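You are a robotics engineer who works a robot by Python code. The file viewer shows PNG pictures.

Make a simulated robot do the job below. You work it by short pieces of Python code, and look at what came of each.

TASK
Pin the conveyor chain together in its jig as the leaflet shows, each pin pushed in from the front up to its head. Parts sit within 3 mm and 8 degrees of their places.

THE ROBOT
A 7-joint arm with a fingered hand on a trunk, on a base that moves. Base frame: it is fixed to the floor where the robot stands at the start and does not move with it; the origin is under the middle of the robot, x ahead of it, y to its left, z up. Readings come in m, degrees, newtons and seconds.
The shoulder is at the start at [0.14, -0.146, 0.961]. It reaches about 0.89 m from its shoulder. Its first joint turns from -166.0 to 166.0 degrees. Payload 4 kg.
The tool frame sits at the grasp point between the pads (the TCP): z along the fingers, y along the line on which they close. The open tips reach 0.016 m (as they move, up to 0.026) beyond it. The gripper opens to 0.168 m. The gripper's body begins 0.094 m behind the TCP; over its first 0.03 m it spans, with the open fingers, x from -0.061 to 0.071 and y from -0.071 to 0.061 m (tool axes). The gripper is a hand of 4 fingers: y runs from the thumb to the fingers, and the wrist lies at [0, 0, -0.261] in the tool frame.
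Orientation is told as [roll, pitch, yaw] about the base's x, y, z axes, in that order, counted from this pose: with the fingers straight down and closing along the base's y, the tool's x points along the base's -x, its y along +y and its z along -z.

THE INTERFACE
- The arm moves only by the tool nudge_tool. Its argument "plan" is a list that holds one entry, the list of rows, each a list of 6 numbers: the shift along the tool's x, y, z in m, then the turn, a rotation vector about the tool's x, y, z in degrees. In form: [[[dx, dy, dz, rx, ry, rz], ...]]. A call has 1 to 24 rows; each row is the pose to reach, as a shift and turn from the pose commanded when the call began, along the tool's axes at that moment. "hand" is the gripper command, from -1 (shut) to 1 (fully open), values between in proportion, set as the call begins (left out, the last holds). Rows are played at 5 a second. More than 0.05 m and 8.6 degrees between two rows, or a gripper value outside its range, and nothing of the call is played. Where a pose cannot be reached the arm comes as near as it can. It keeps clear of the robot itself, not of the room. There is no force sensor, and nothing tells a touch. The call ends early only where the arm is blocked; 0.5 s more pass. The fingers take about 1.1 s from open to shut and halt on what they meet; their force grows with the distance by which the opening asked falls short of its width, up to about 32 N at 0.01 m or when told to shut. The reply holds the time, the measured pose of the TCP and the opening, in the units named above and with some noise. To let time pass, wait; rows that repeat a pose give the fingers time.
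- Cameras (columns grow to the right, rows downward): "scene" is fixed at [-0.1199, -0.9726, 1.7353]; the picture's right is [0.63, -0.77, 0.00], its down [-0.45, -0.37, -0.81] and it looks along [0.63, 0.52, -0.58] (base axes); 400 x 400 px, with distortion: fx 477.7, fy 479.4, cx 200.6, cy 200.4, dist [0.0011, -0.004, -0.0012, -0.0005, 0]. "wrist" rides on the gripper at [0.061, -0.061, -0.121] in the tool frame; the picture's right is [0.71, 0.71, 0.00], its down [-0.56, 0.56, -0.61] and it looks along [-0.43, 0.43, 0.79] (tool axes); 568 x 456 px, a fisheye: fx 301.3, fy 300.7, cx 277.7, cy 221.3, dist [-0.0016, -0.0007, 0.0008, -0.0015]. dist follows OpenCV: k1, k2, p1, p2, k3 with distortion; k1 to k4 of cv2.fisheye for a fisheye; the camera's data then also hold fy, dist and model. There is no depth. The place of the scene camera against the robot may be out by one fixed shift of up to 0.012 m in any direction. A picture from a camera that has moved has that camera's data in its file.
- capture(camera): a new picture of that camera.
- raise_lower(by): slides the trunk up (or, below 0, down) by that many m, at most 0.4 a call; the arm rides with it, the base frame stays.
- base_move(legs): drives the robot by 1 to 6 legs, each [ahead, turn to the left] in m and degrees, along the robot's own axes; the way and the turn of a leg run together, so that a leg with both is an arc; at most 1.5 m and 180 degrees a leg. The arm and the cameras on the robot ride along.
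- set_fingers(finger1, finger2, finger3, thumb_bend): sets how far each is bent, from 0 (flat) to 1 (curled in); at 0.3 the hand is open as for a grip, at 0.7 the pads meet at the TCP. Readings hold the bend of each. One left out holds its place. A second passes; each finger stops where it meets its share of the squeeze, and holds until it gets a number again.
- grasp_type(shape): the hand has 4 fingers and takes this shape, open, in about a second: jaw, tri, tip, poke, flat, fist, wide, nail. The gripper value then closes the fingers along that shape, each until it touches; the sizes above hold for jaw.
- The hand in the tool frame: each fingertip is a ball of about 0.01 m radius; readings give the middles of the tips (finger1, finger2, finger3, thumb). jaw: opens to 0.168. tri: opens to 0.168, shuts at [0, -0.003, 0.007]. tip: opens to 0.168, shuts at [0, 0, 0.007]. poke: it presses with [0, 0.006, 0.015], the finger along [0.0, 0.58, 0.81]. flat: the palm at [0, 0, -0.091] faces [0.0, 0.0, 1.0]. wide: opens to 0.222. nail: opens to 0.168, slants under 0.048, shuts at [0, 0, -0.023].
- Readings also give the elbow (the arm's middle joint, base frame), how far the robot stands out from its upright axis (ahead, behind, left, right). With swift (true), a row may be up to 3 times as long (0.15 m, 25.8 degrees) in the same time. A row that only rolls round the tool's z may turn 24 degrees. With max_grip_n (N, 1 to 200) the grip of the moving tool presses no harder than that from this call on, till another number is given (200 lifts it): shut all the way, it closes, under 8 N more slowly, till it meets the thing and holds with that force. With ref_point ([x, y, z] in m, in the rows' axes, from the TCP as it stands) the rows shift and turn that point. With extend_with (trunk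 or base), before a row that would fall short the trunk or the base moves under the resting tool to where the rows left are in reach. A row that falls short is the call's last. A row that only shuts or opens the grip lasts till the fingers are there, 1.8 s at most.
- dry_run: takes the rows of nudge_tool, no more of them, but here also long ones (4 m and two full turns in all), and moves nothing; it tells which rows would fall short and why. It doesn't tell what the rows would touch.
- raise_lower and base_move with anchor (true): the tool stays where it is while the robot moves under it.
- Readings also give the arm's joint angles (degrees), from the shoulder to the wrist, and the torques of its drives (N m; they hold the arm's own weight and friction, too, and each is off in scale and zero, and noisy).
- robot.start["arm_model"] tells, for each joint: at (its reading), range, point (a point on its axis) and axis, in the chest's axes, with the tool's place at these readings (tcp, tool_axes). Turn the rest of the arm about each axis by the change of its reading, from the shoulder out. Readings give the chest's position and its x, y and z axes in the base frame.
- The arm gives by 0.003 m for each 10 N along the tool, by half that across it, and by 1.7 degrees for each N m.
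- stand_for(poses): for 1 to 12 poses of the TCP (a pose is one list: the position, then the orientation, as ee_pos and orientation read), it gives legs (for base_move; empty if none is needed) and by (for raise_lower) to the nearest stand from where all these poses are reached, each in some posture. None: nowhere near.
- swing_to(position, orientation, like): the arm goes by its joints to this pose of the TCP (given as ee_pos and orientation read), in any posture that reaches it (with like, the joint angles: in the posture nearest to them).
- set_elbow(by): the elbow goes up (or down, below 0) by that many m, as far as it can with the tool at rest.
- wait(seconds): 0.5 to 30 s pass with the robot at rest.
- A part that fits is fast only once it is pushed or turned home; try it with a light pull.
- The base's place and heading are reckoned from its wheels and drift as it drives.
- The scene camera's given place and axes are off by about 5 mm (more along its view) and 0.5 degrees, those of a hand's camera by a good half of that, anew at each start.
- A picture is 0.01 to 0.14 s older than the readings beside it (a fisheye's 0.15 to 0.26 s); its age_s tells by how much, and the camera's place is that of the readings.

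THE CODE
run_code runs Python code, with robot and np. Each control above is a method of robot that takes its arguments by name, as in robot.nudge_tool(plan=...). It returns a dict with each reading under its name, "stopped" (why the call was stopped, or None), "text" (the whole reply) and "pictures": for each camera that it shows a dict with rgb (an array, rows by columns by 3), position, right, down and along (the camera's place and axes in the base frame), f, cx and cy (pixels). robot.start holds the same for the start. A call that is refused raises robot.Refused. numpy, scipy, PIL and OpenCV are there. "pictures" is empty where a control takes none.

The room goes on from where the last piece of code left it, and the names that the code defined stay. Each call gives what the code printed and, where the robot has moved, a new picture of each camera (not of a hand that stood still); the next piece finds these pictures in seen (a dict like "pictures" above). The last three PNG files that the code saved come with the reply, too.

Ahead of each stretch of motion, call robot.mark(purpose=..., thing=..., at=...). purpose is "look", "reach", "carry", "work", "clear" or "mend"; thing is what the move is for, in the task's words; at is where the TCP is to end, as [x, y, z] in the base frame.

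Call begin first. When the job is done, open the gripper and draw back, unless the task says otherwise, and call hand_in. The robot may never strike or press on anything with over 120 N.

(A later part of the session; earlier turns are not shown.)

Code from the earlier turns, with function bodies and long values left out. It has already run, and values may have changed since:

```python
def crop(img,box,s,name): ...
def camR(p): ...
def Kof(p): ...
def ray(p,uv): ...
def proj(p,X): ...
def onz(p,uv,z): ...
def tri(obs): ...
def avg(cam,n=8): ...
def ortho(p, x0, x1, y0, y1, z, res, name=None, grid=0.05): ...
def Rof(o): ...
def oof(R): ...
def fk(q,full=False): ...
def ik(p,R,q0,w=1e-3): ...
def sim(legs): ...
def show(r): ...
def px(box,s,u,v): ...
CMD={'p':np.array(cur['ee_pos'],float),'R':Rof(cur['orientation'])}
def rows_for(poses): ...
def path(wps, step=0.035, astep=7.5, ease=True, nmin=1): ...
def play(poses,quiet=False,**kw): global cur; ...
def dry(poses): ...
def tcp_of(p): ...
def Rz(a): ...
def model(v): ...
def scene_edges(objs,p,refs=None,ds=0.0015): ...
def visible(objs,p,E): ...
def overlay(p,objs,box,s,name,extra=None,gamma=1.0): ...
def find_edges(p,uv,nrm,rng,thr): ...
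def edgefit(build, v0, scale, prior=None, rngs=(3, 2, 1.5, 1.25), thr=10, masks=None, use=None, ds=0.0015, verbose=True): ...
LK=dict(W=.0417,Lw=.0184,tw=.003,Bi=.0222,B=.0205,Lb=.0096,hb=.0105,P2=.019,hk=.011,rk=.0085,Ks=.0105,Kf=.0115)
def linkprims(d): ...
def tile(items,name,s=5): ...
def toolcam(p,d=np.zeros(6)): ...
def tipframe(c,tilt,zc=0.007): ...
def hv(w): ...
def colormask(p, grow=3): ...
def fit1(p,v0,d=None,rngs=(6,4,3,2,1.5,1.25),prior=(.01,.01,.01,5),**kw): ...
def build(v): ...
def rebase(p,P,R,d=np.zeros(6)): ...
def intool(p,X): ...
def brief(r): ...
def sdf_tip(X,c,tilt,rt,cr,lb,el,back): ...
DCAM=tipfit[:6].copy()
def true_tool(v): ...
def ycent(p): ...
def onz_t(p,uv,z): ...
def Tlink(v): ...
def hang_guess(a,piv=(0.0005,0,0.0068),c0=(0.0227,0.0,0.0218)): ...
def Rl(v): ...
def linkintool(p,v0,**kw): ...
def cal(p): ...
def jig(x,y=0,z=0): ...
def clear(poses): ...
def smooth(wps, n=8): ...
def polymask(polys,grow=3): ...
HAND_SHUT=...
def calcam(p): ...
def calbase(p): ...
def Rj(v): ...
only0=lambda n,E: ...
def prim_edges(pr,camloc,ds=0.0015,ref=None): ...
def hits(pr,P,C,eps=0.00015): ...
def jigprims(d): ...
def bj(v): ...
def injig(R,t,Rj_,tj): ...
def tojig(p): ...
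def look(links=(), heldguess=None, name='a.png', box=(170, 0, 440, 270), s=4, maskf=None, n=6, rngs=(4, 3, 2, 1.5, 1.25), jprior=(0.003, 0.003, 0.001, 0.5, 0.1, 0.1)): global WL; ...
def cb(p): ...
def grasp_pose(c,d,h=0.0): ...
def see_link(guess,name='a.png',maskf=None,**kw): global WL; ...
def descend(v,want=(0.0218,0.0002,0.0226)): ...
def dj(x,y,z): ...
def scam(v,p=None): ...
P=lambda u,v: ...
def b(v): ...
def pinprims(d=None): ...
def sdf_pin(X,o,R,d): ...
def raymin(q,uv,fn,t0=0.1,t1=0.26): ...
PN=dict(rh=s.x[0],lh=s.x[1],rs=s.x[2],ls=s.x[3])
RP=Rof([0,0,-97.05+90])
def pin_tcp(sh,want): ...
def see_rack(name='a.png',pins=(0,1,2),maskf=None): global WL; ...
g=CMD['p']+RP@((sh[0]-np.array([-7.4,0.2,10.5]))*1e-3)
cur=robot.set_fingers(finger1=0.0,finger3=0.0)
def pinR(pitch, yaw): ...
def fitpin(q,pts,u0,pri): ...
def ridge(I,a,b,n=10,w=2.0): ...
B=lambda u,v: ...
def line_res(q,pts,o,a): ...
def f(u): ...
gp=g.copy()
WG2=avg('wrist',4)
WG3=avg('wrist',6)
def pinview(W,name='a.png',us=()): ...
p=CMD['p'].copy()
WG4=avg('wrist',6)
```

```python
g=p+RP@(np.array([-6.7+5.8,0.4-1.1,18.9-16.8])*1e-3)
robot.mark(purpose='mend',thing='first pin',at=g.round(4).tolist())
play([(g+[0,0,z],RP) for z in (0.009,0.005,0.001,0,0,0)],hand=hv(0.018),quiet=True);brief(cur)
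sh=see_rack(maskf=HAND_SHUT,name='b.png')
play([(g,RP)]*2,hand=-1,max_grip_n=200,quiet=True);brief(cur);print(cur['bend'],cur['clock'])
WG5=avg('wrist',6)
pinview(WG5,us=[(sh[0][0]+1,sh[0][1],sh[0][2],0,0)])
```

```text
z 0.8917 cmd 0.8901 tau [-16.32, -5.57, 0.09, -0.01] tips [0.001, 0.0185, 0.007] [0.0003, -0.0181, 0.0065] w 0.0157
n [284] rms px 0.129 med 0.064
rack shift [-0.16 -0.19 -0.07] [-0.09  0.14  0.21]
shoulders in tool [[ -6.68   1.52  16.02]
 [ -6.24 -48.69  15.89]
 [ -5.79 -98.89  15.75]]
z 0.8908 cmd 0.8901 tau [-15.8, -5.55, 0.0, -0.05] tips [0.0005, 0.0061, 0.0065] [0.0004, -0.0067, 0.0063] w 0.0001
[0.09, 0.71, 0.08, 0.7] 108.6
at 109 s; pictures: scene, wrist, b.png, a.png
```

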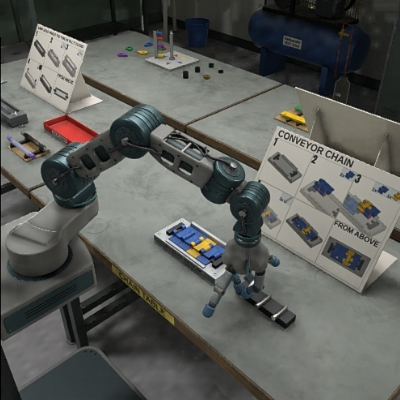

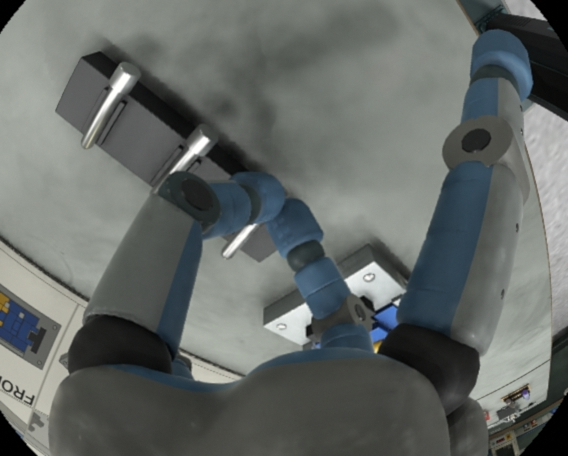

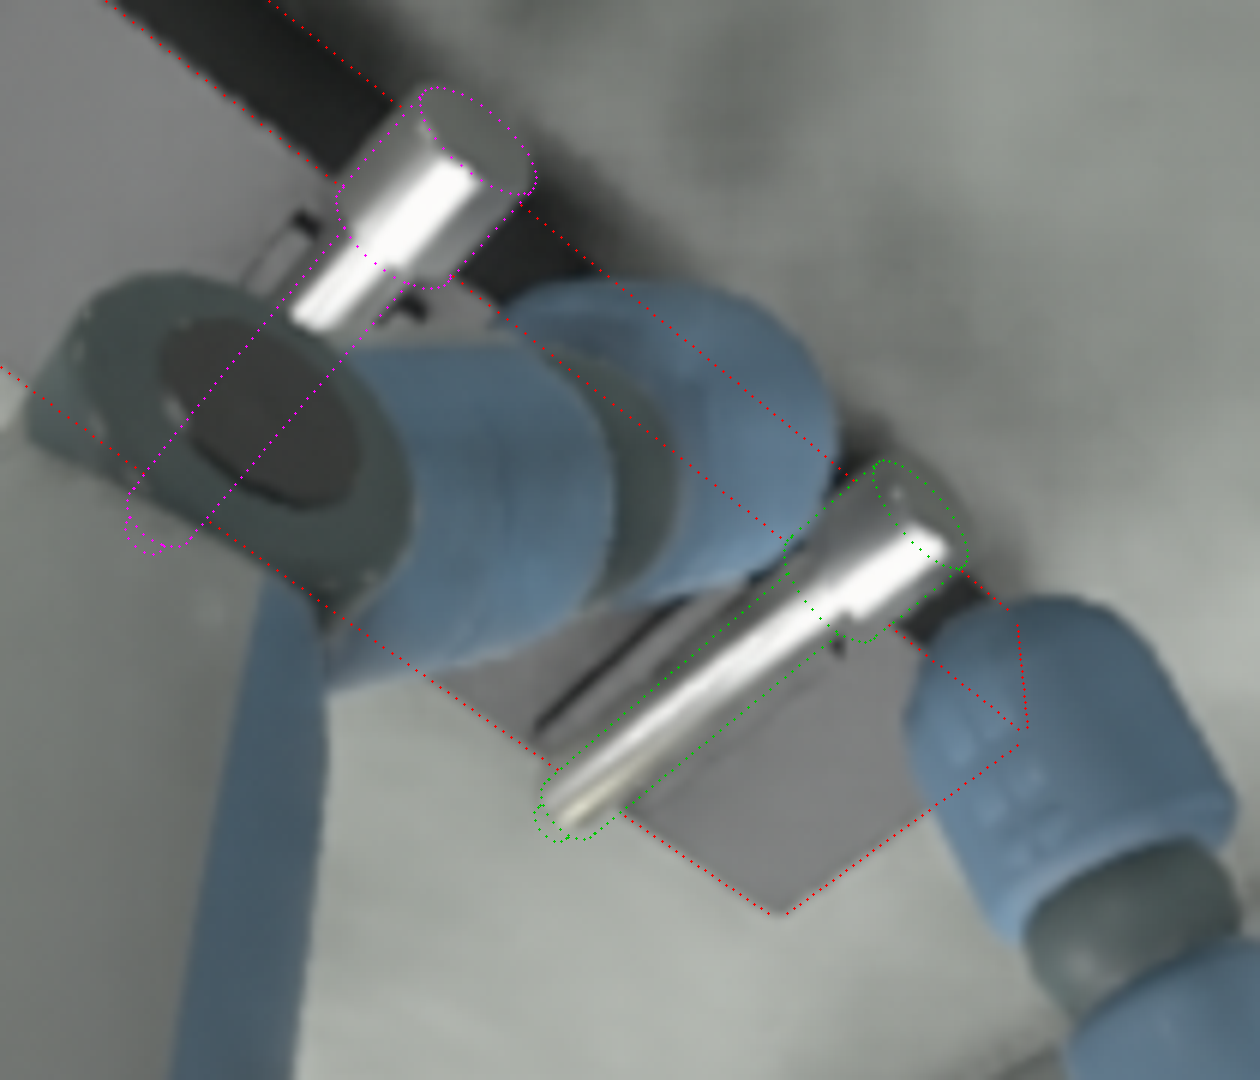

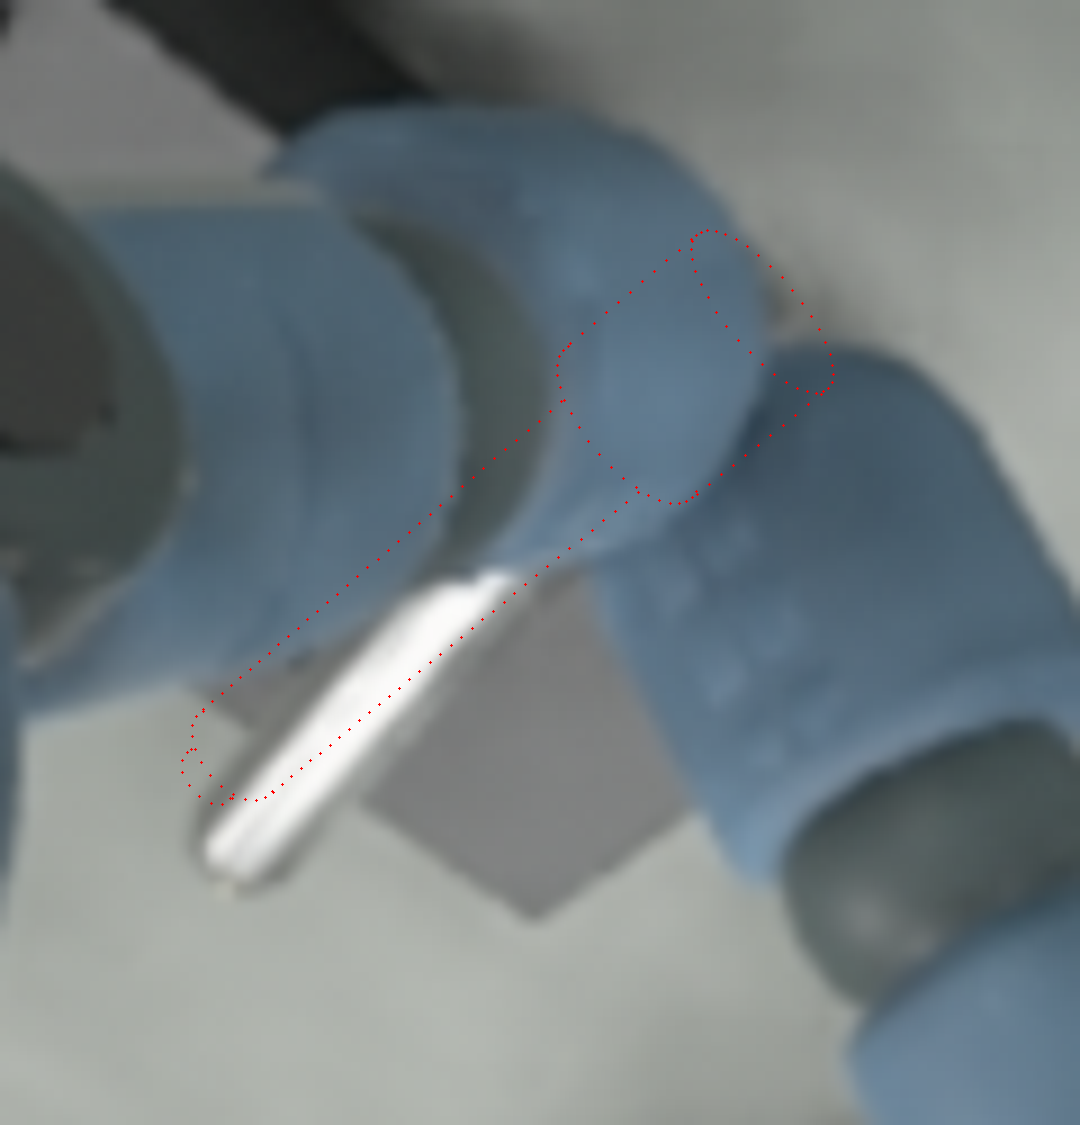

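```python
cur=robot.set_fingers(finger1=0.0,finger2=0.78,finger3=0.0,thumb_bend=0.78);brief(cur);print(cur['bend'],cur['clock'])
WG6=avg('wrist',6)
pinview(WG6,us=[(-5.7,1.0,16,0,0),(-5.7,1.0,16.4,12,0)])
```

```text
z 0.8903 cmd 0.8901 tau [-15.97, -5.61, 0.09, 0.07] tips [0.0001, 0.0081, 0.0041] [0.0003, -0.0037, 0.003] w 0.1125
[0.0, 0.71, 0.01, 0.74] 109.9
at 110 s; pictures: scene, wrist, a.png
```

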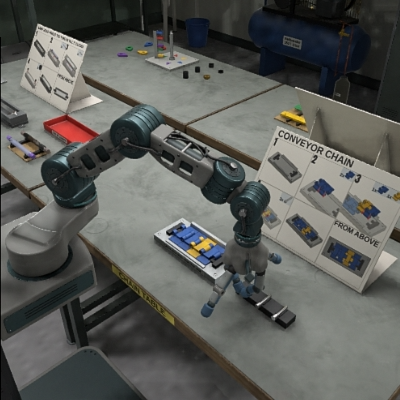

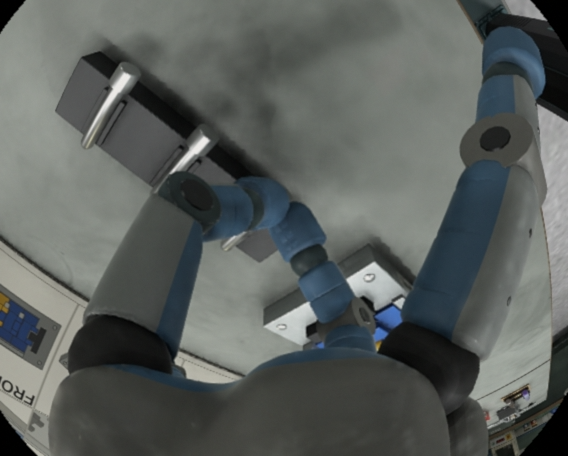

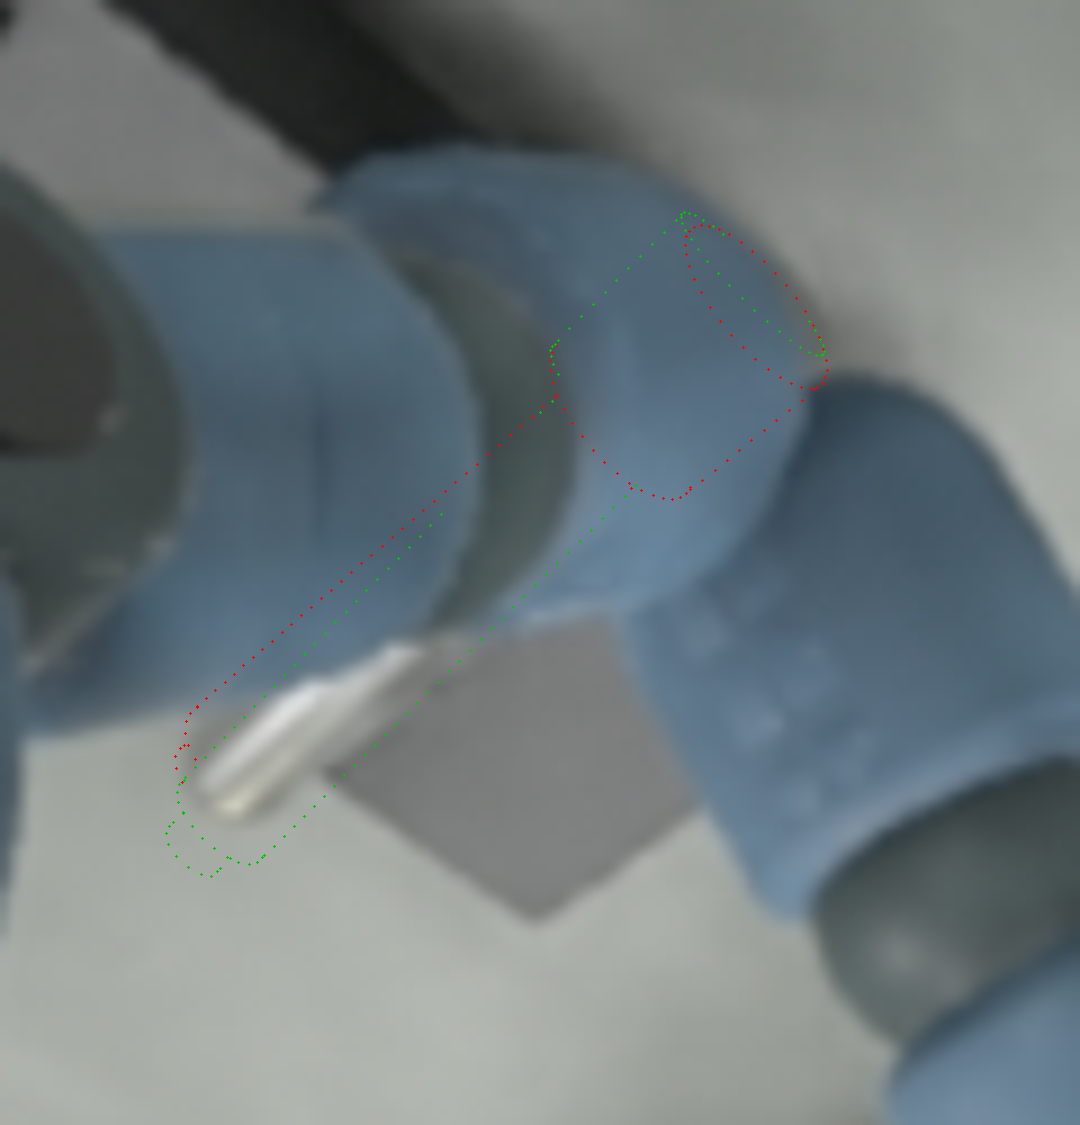

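```python
p=CMD['p'].copy()
play([(p+[0,0,z],RP) for z in (0.004,0.008,0.008,0.008)],quiet=True);brief(cur);print(cur['bend'],cur['clock'])
WG7=avg('wrist',6)
pinview(WG7,us=[(-5.7,1.0,16,0,0),(-5.7,1.0,24,0,0)])
```

```text
z 0.8991 cmd 0.8981 tau [-15.74, -5.82, 0.1, 0.09] tips [0.0001, 0.0081, 0.0041] [0.0003, -0.0037, 0.003] w 0.1125
[0.0, 0.71, 0.01, 0.74] 111.1
at 111 s; pictures: scene, wrist, a.png
```

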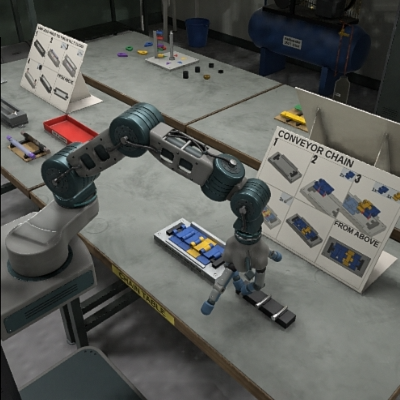

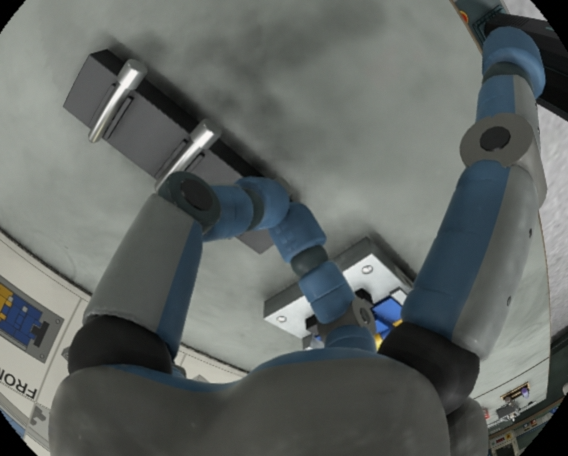

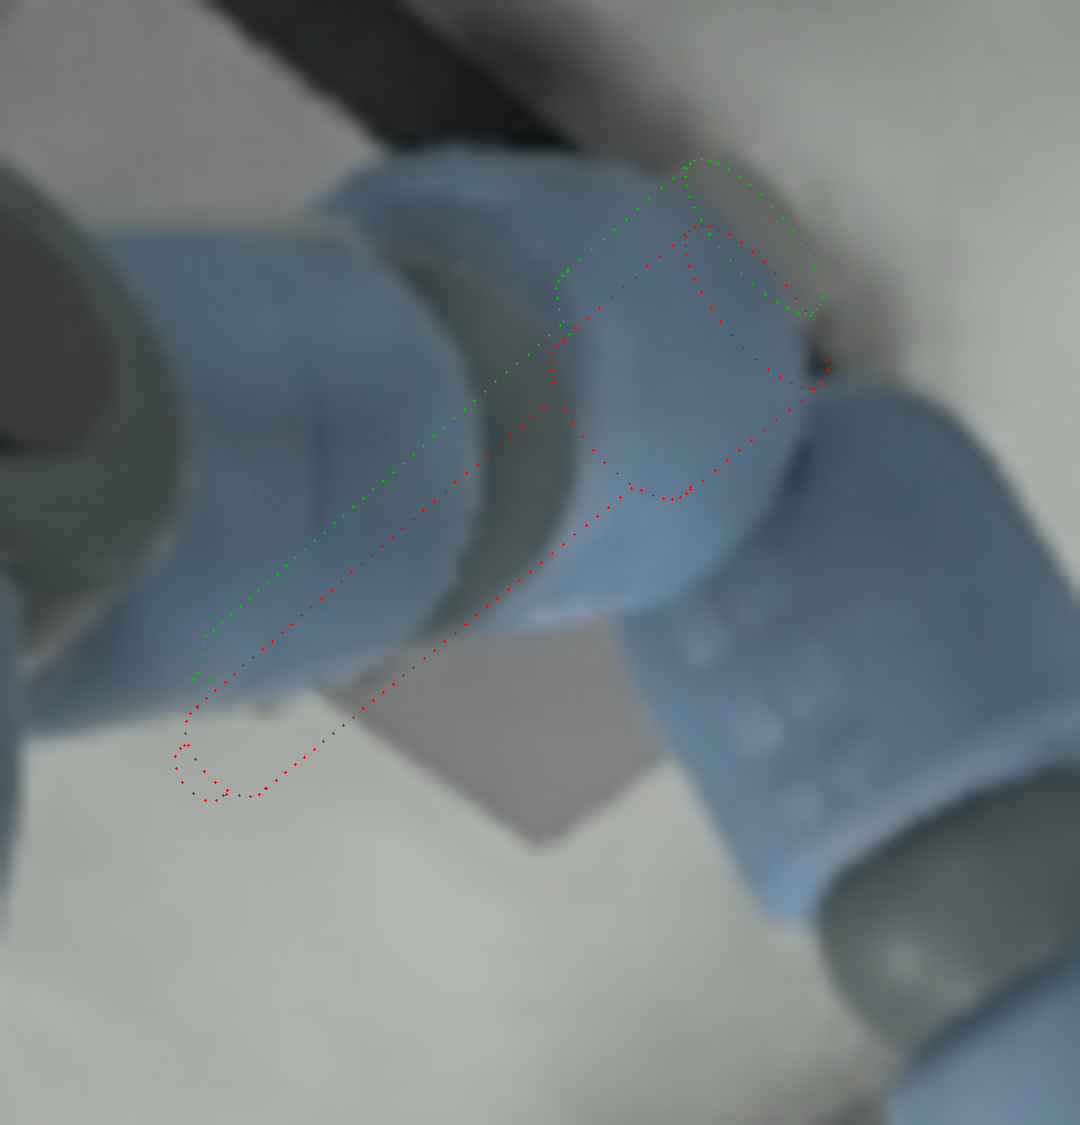

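```python
g=p+RP@(np.array([-5.7+8.0,1.5-0.3,16.0-9.6])*1e-3)
robot.mark(purpose='mend',thing='first pin',at=g.round(4).tolist())
play([(g+[0,0,z],RP) for z in (0.014,0.009,0.003,0,0,0)],hand=hv(0.018),quiet=True);brief(cur)
sh=see_rack(maskf=HAND_SHUT,name='b.png')
```

```text
z 0.8845 cmd 0.8837 tau [-16.28, -5.53, 0.09, -0.02] tips [-0.0002, 0.0174, 0.0066] [0.0001, -0.0176, 0.0051] w 0.0187
n [278] rms px 0.148 med 0.084
rack shift [ 0.41 -0.27 -0.64] [-0.01  0.24  0.16]
shoulders in tool [[  -8.82   -0.28   10.11]
 [  -8.45  -50.49   10.06]
 [  -8.08 -100.69   10.02]]
at 112 s; pictures: scene, wrist, b.png
```

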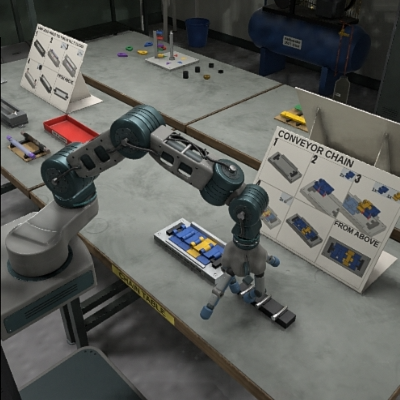

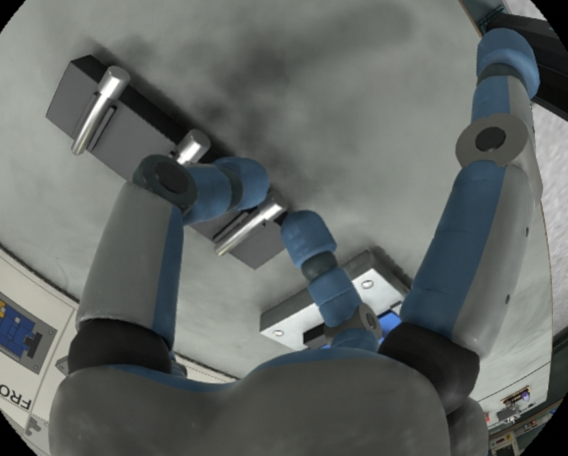

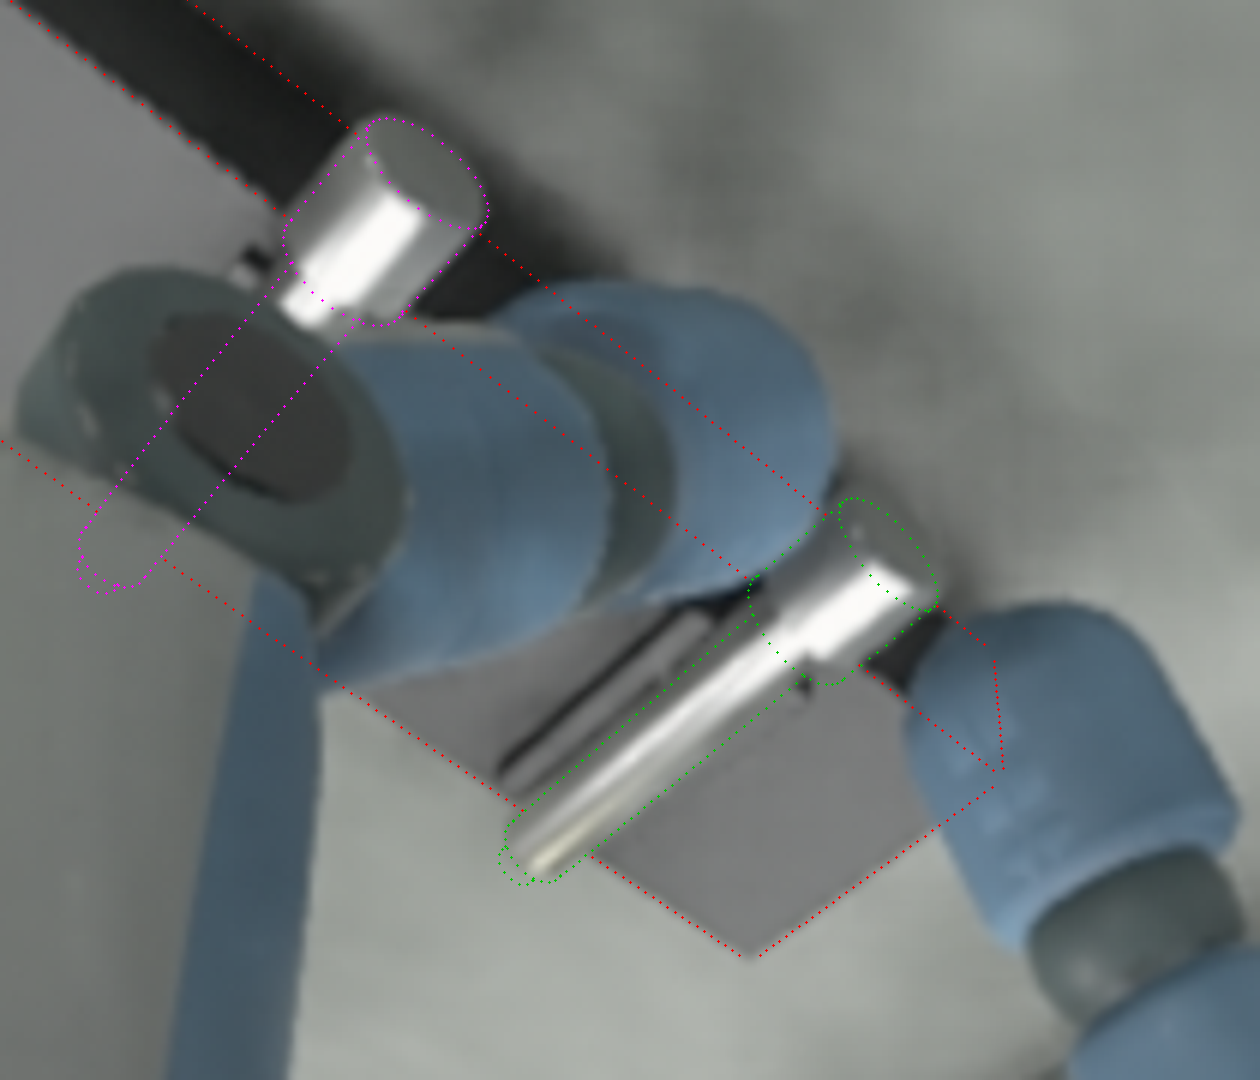

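```python
import inspect
print(CMD)
print(brief(cur))
W=avg('wrist',4)
from PIL import Image
Image.fromarray(np.clip(W['rgb'],0,255).astype(np.uint8)).resize((1136,912),Image.LANCZOS).save('w.png')
```

```text
{'p': array([ 0.5782, -0.5361,  0.8837]), 'R': array([[-0.9924,  0.1227,  0.    ],
       [ 0.1227,  0.9924,  0.    ],
       [ 0.    ,  0.    , -1.    ]])}
z 0.8845 cmd 0.8837 tau [-16.28, -5.53, 0.09, -0.02] tips [-0.0002, 0.0174, 0.0066] [0.0001, -0.0176, 0.0051] w 0.0187
None
at 112 s; pictures: w.png
```

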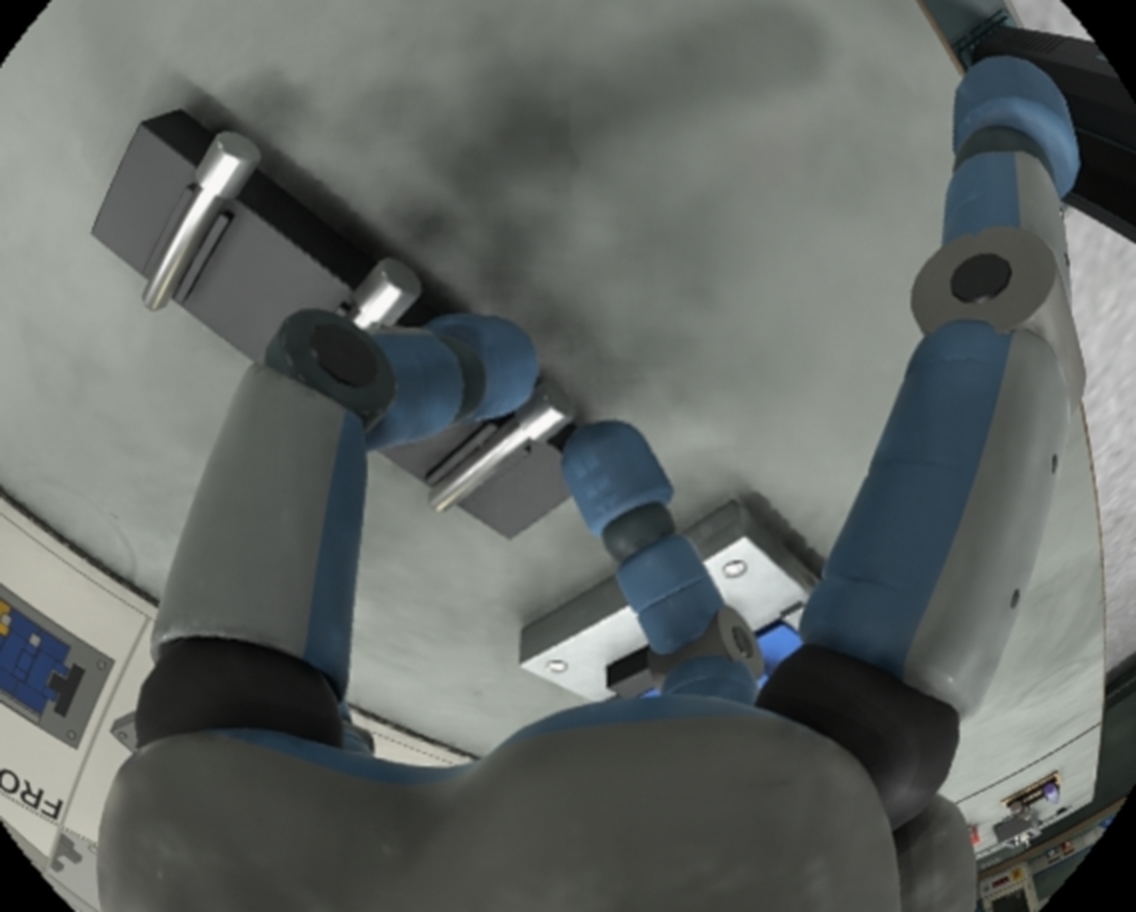

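```python
print(PN)
print({k:v for k,v in cur.items() if k not in ('pictures','text')})
pinview(W,'a.png',us=[(-8.1,-0.3,10.1,0,0)])
```

```text
{'rh': np.float64(0.005909783359169262), 'lh': np.float64(0.011281025484997709), 'rs': np.float64(0.003590609746505321), 'ls': np.float64(0.0410614375985875)}
{'stopped': None, 'clock': 112.4, 'ee_pos': [0.5775, -0.535, 0.8845], 'orientation': [0.2, 0.1, -7.0], 'grip_width': 0.0187, 'shape': 'tip', 'bend': [0.05, 0.66, 0.05, 0.65], 'fingertips': [[0.1243, -0.001, -0.0127], [-0.0002, 0.0174, 0.0066], [-0.1237, -0.0001, -0.0131], [0.0001, -0.0176, 0.0051]], 'joint angles': [-21.7, 91.7, 46.0, 73.8, -0.1, 60.5, -160.0], 'joint torques': [-0.25, 0.35, -16.28, -5.53, 0.09, -0.02, 0.09], 'elbow': [0.5187, -0.2775, 1.2576], "joints allow a turn about the tool's z of": [330.0, -10.0], 'trunk travel left (down, up)': [-0.585, 0.005], 'robot x, y, heading': [0.2514, -0.1009, -7.2], 'stands out': [0.516, 0.256, 0.267, 0.474], 'chest position': [0.2518, -0.1027, 1.1008], 'chest axes': [[0.9922, -0.1243, 0.0], [0.1243, 0.9922, 0.0], [0.0, 0.0, 1.0]]}
at 112 s; pictures: a.png
```

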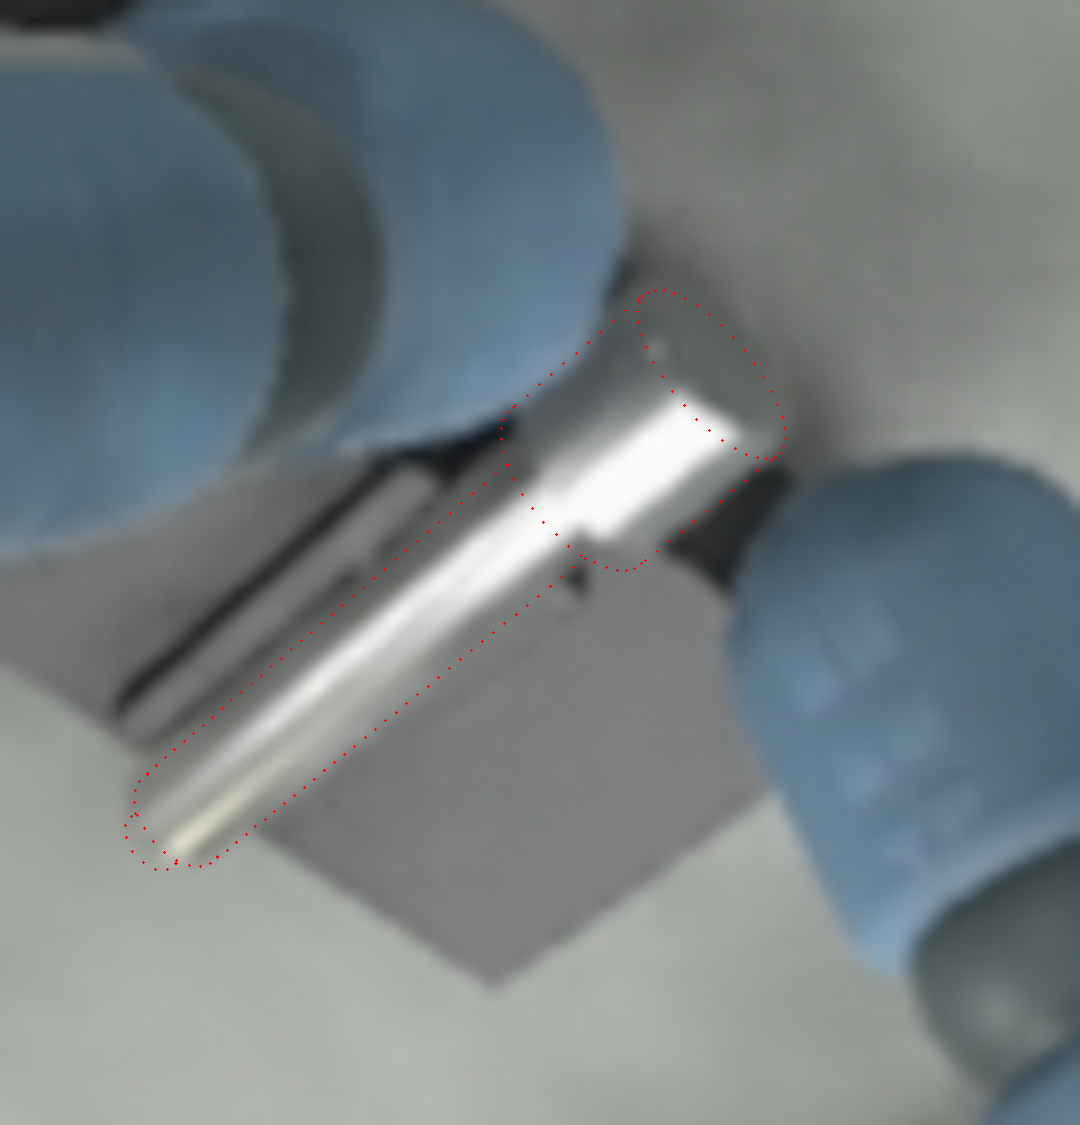

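```python
p=CMD['p']+RP@np.array([0,-0.0003,0.0015])
robot.mark(purpose='reach',thing='first pin',at=p.round(4).tolist())
play([(p,RP)]*2,quiet=True);brief(cur)
play([(p,RP)]*3,hand=-1,max_grip_n=5,quiet=True);brief(cur);print(cur['bend'],cur['clock'])
W=avg('wrist',4);pinview(W,'a.png',us=[(-8.1,0,8.6,0,0)])
```

```text
z 0.8834 cmd 0.8822 tau [-15.86, -5.43, 0.09, -0.06] tips [-0.0002, 0.0174, 0.0066] [0.0001, -0.0176, 0.0051] w 0.0187
z 0.8835 cmd 0.8822 tau [-16.02, -5.48, 0.06, 0.05] tips [-0.0003, 0.0122, 0.0061] [0.0002, -0.0126, 0.0062] w 0.0073
[0.21, 0.68, 0.19, 0.68] 114.7
at 115 s; pictures: scene, wrist, a.png
```

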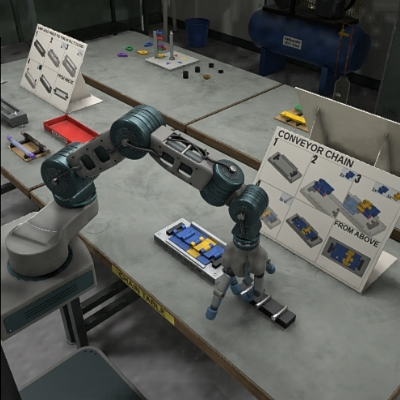

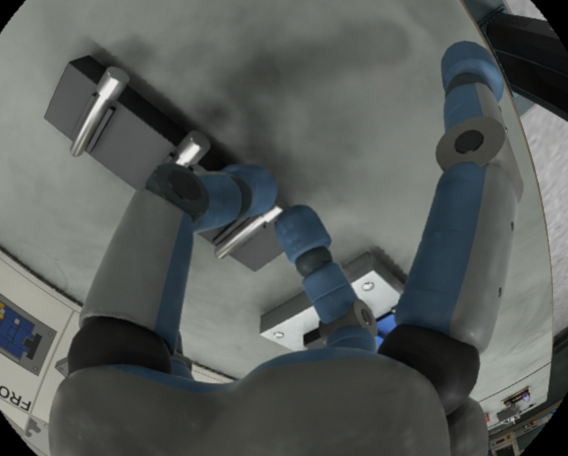

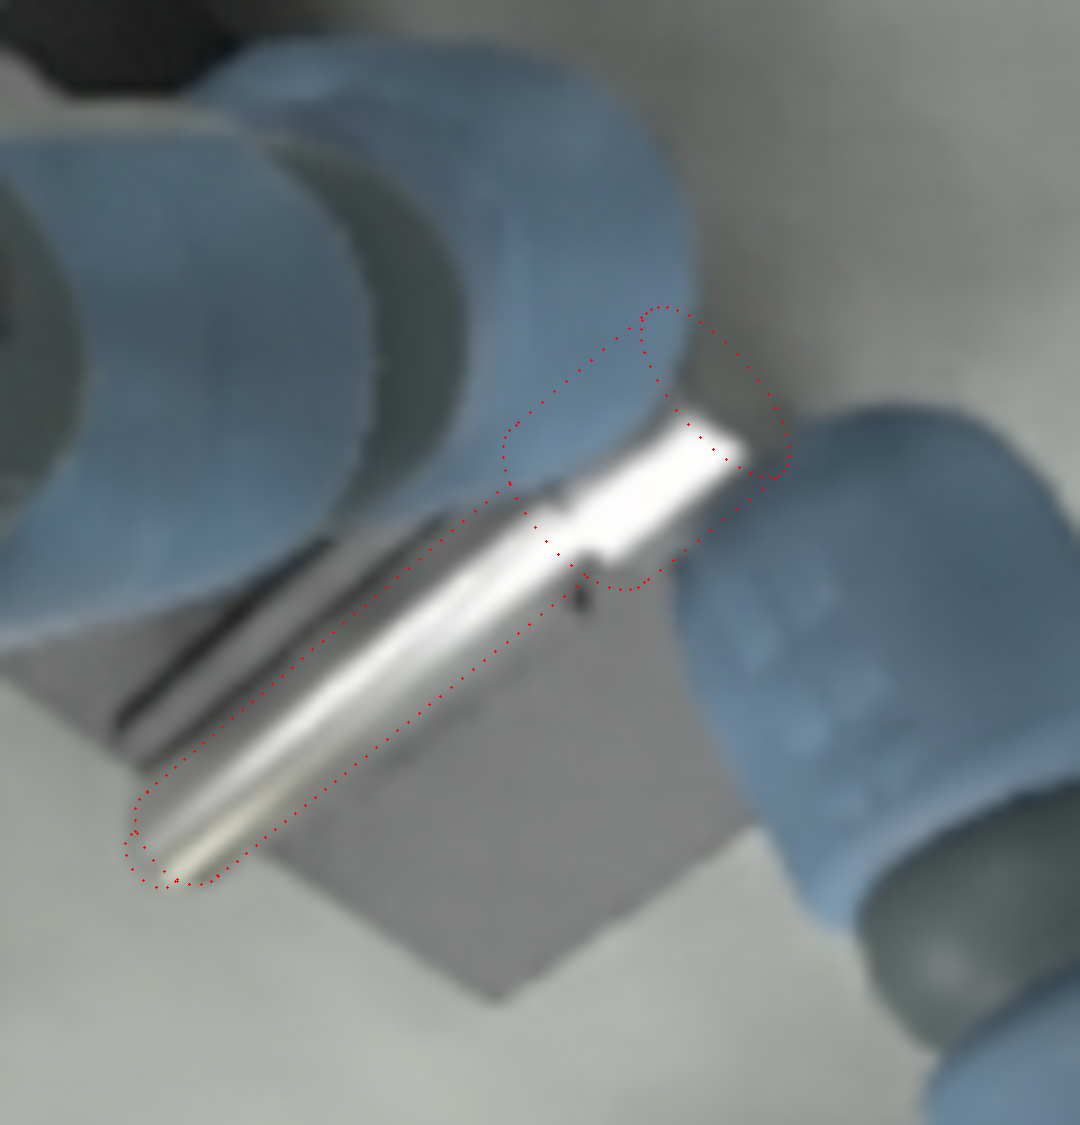

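```python
play([(p,RP)]*2,hand=-1,max_grip_n=20,quiet=True);brief(cur);print(cur['bend'],cur['clock'])
W=avg('wrist',4);pinview(W,'a.png',us=[(-8.1,0,8.6,0,0)])
```

```text
z 0.8837 cmd 0.8822 tau [-15.74, -5.32, 0.03, 0.06] tips [0.0008, 0.012, 0.006] [-0.0005, -0.0109, 0.0063] w 0.0073
[0.26, 0.69, 0.25, 0.68] 115.6
at 116 s; pictures: scene, wrist, a.png
```

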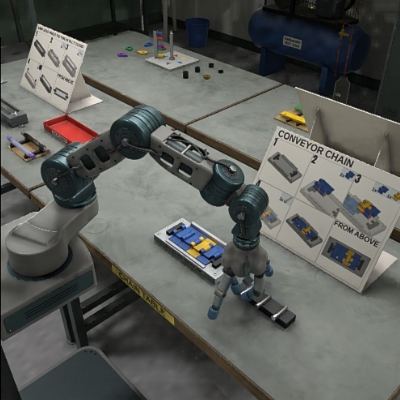

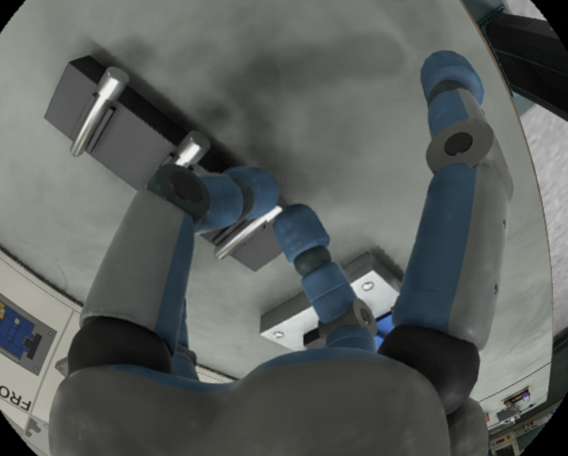

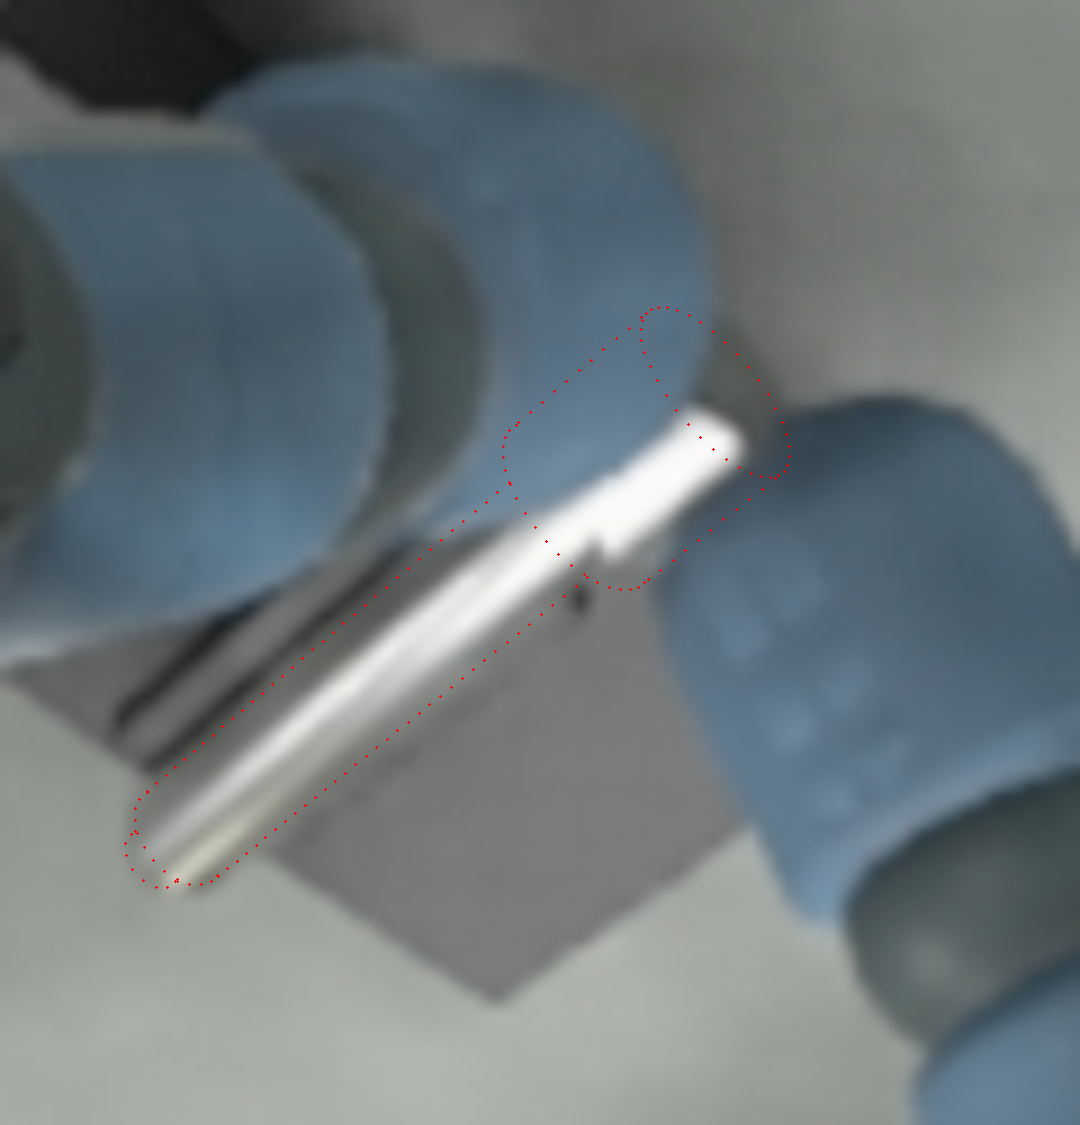

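```python
robot.mark(purpose='carry',thing='first pin',at=jig(-0.040,-0.078,0.018).round(4).tolist())
cur=robot.set_fingers(finger1=0.0,finger3=0.0);brief(cur);print(cur['bend'],cur['clock'])
W=avg('wrist',4);pinview(W,'a.png',us=[(-8.1,0,8.6,0,0)])
p0=CMD['p'].copy()
poses=[(p0+dj(0,0,4),RP),(p0+dj(0,-1,10),RP),(p0+dj(-2,-4,17),RP),(p0+dj(-4,-8,20),RP),(p0+dj(-4,-8,20),RP)]
play(poses,quiet=True);brief(cur);print(cur['bend'],cur['clock'])
W=avg('wrist',4);pinview(W,'b.png',us=[(-8.1,0,8.6,0,0)])
```

```text
z 0.8836 cmd 0.8822 tau [-15.65, -5.36, 0.04, 0.04] tips [0.0008, 0.012, 0.006] [-0.0005, -0.0109, 0.0063] w 0.1087
[0.07, 0.69, 0.06, 0.68] 116.5
z 0.9043 cmd 0.9022 tau [-15.73, -5.88, 0.16, 0.11] tips [-0.0006, 0.0118, 0.0055] [-0.0005, -0.0109, 0.0063] w 0.1129
[0.02, 0.69, 0.02, 0.68] 117.7
at 118 s; pictures: scene, wrist, a.png, b.png
```

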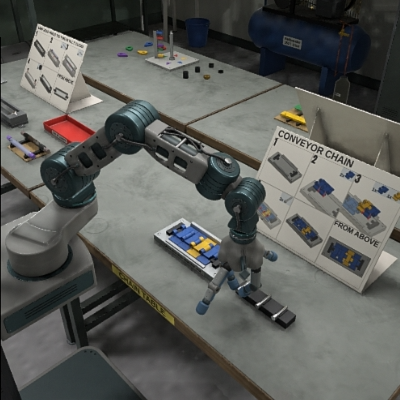

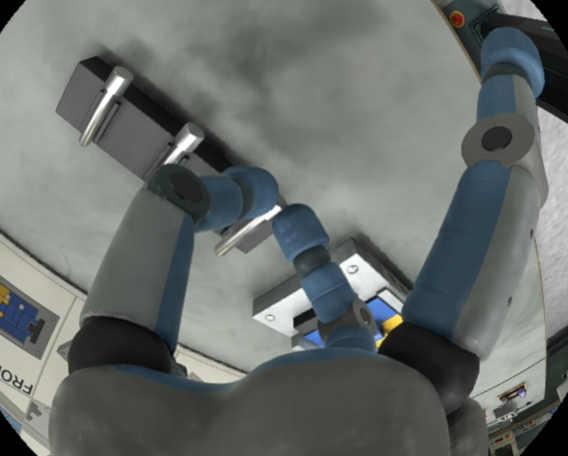

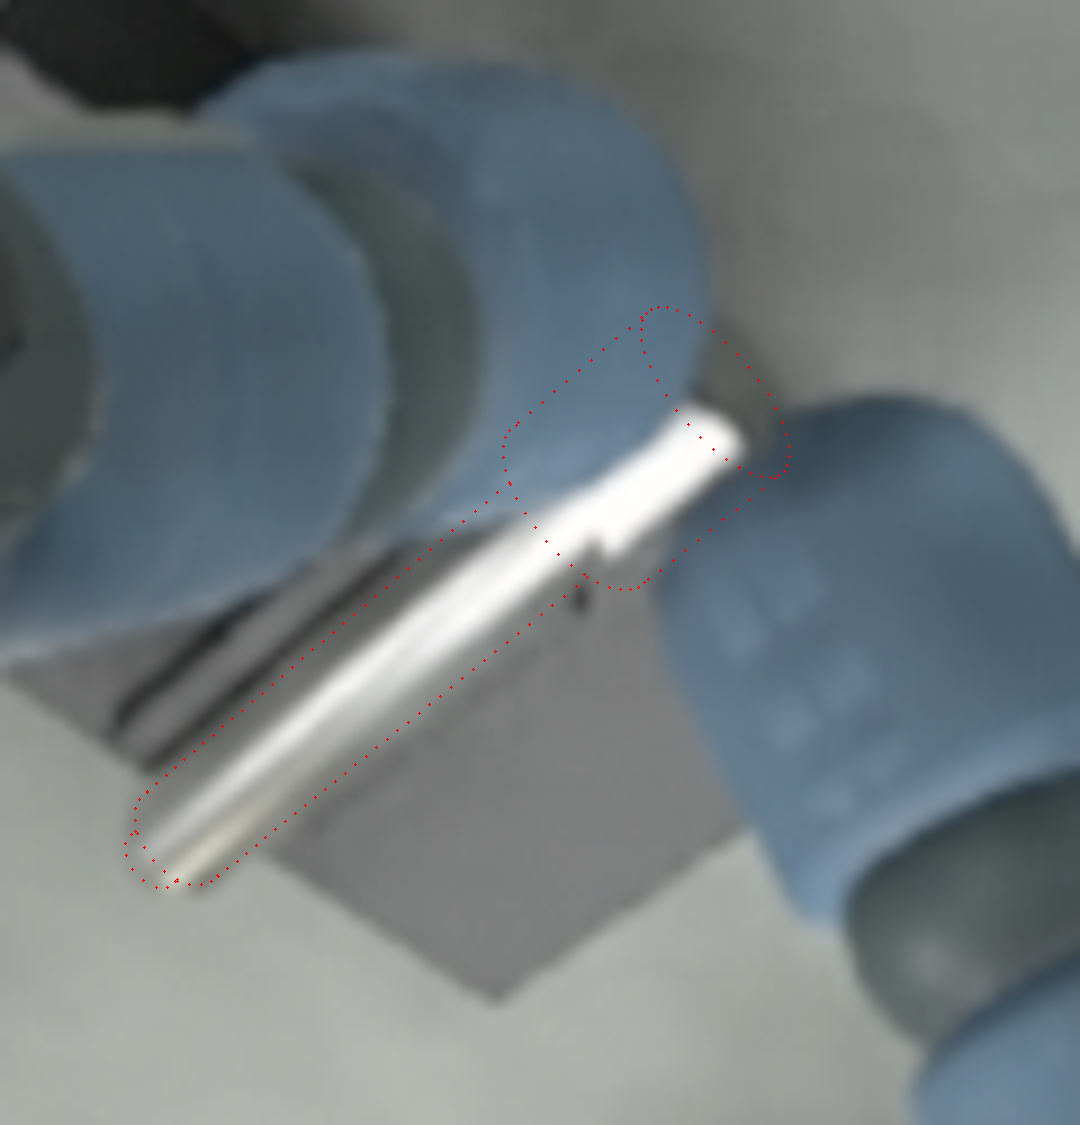

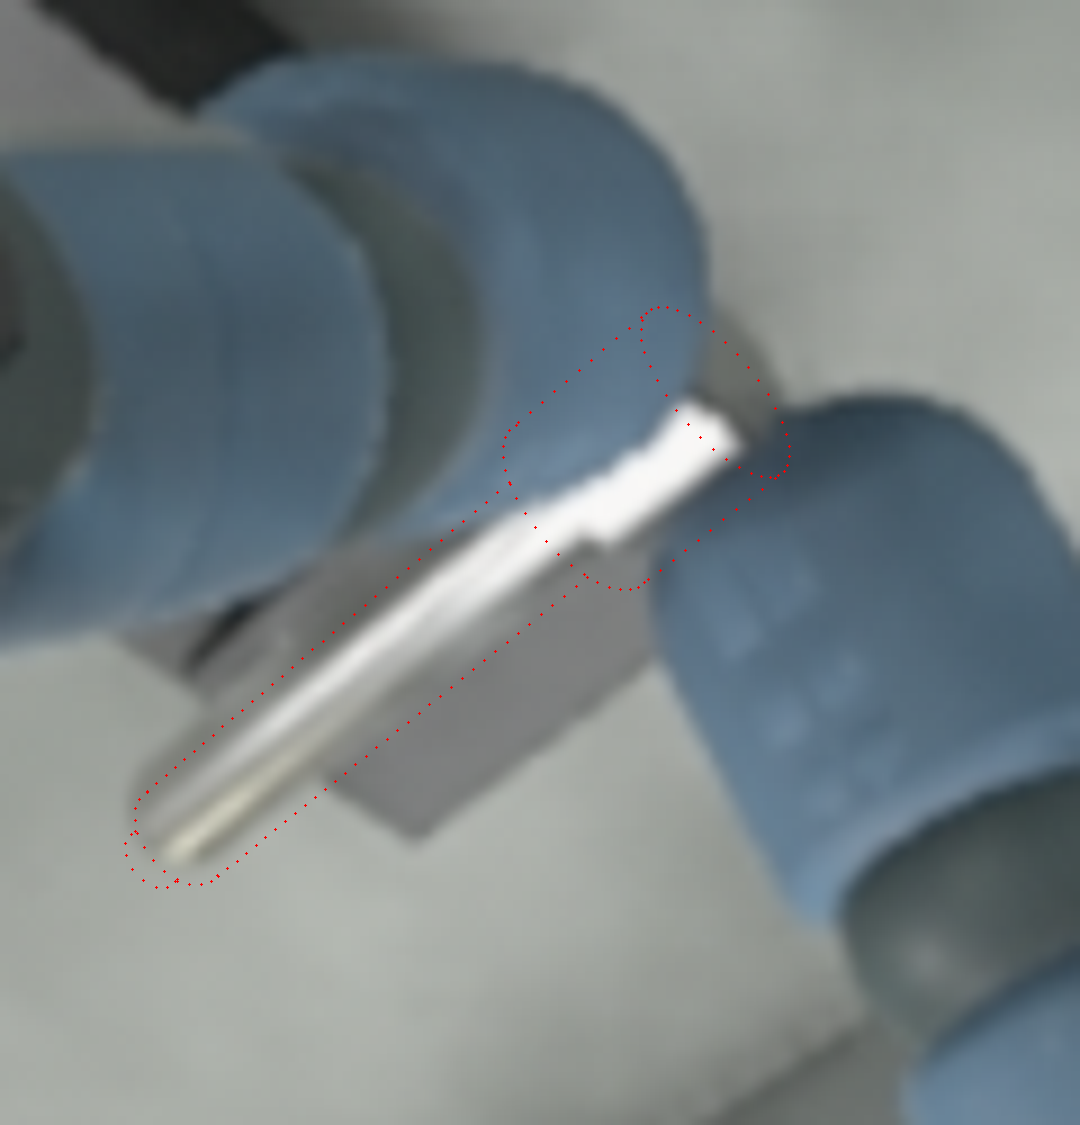

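```python
W1=W
W=avg('wrist',6);pinview(W,'a.png',us=[(-8.1,-0.3,8.9,-2,0)])
print(W.keys()); print(W.get('age_s'))
r=robot.capture(camera='wrist');print(r['text'][:200])
print(tojig(CMD['p']))
print(LK)
```

```text
dict_keys(['position', 'right', 'down', 'along', 'f', 'cx', 'cy', 'fy', 'dist', 'model', 'age_s', 'rgb'])
0.205
taken
[ 0.2071 -0.056   0.0325]
{'W': 0.041155968, 'Lw': 0.018324204800000004, 'tw': 0.00244976, 'Bi': 0.0223418112, 'B': 0.020969945599999998, 'Lb': 0.00979904, 'hb': 0.0095, 'P2': 0.018618175999999997, 'hk': 0.008525164799999999, 'rk': 0.008623155200000001, 'Ks': 0.0100930112, 'Kf': 0.0106809536}
at 118 s; pictures: a.png
```

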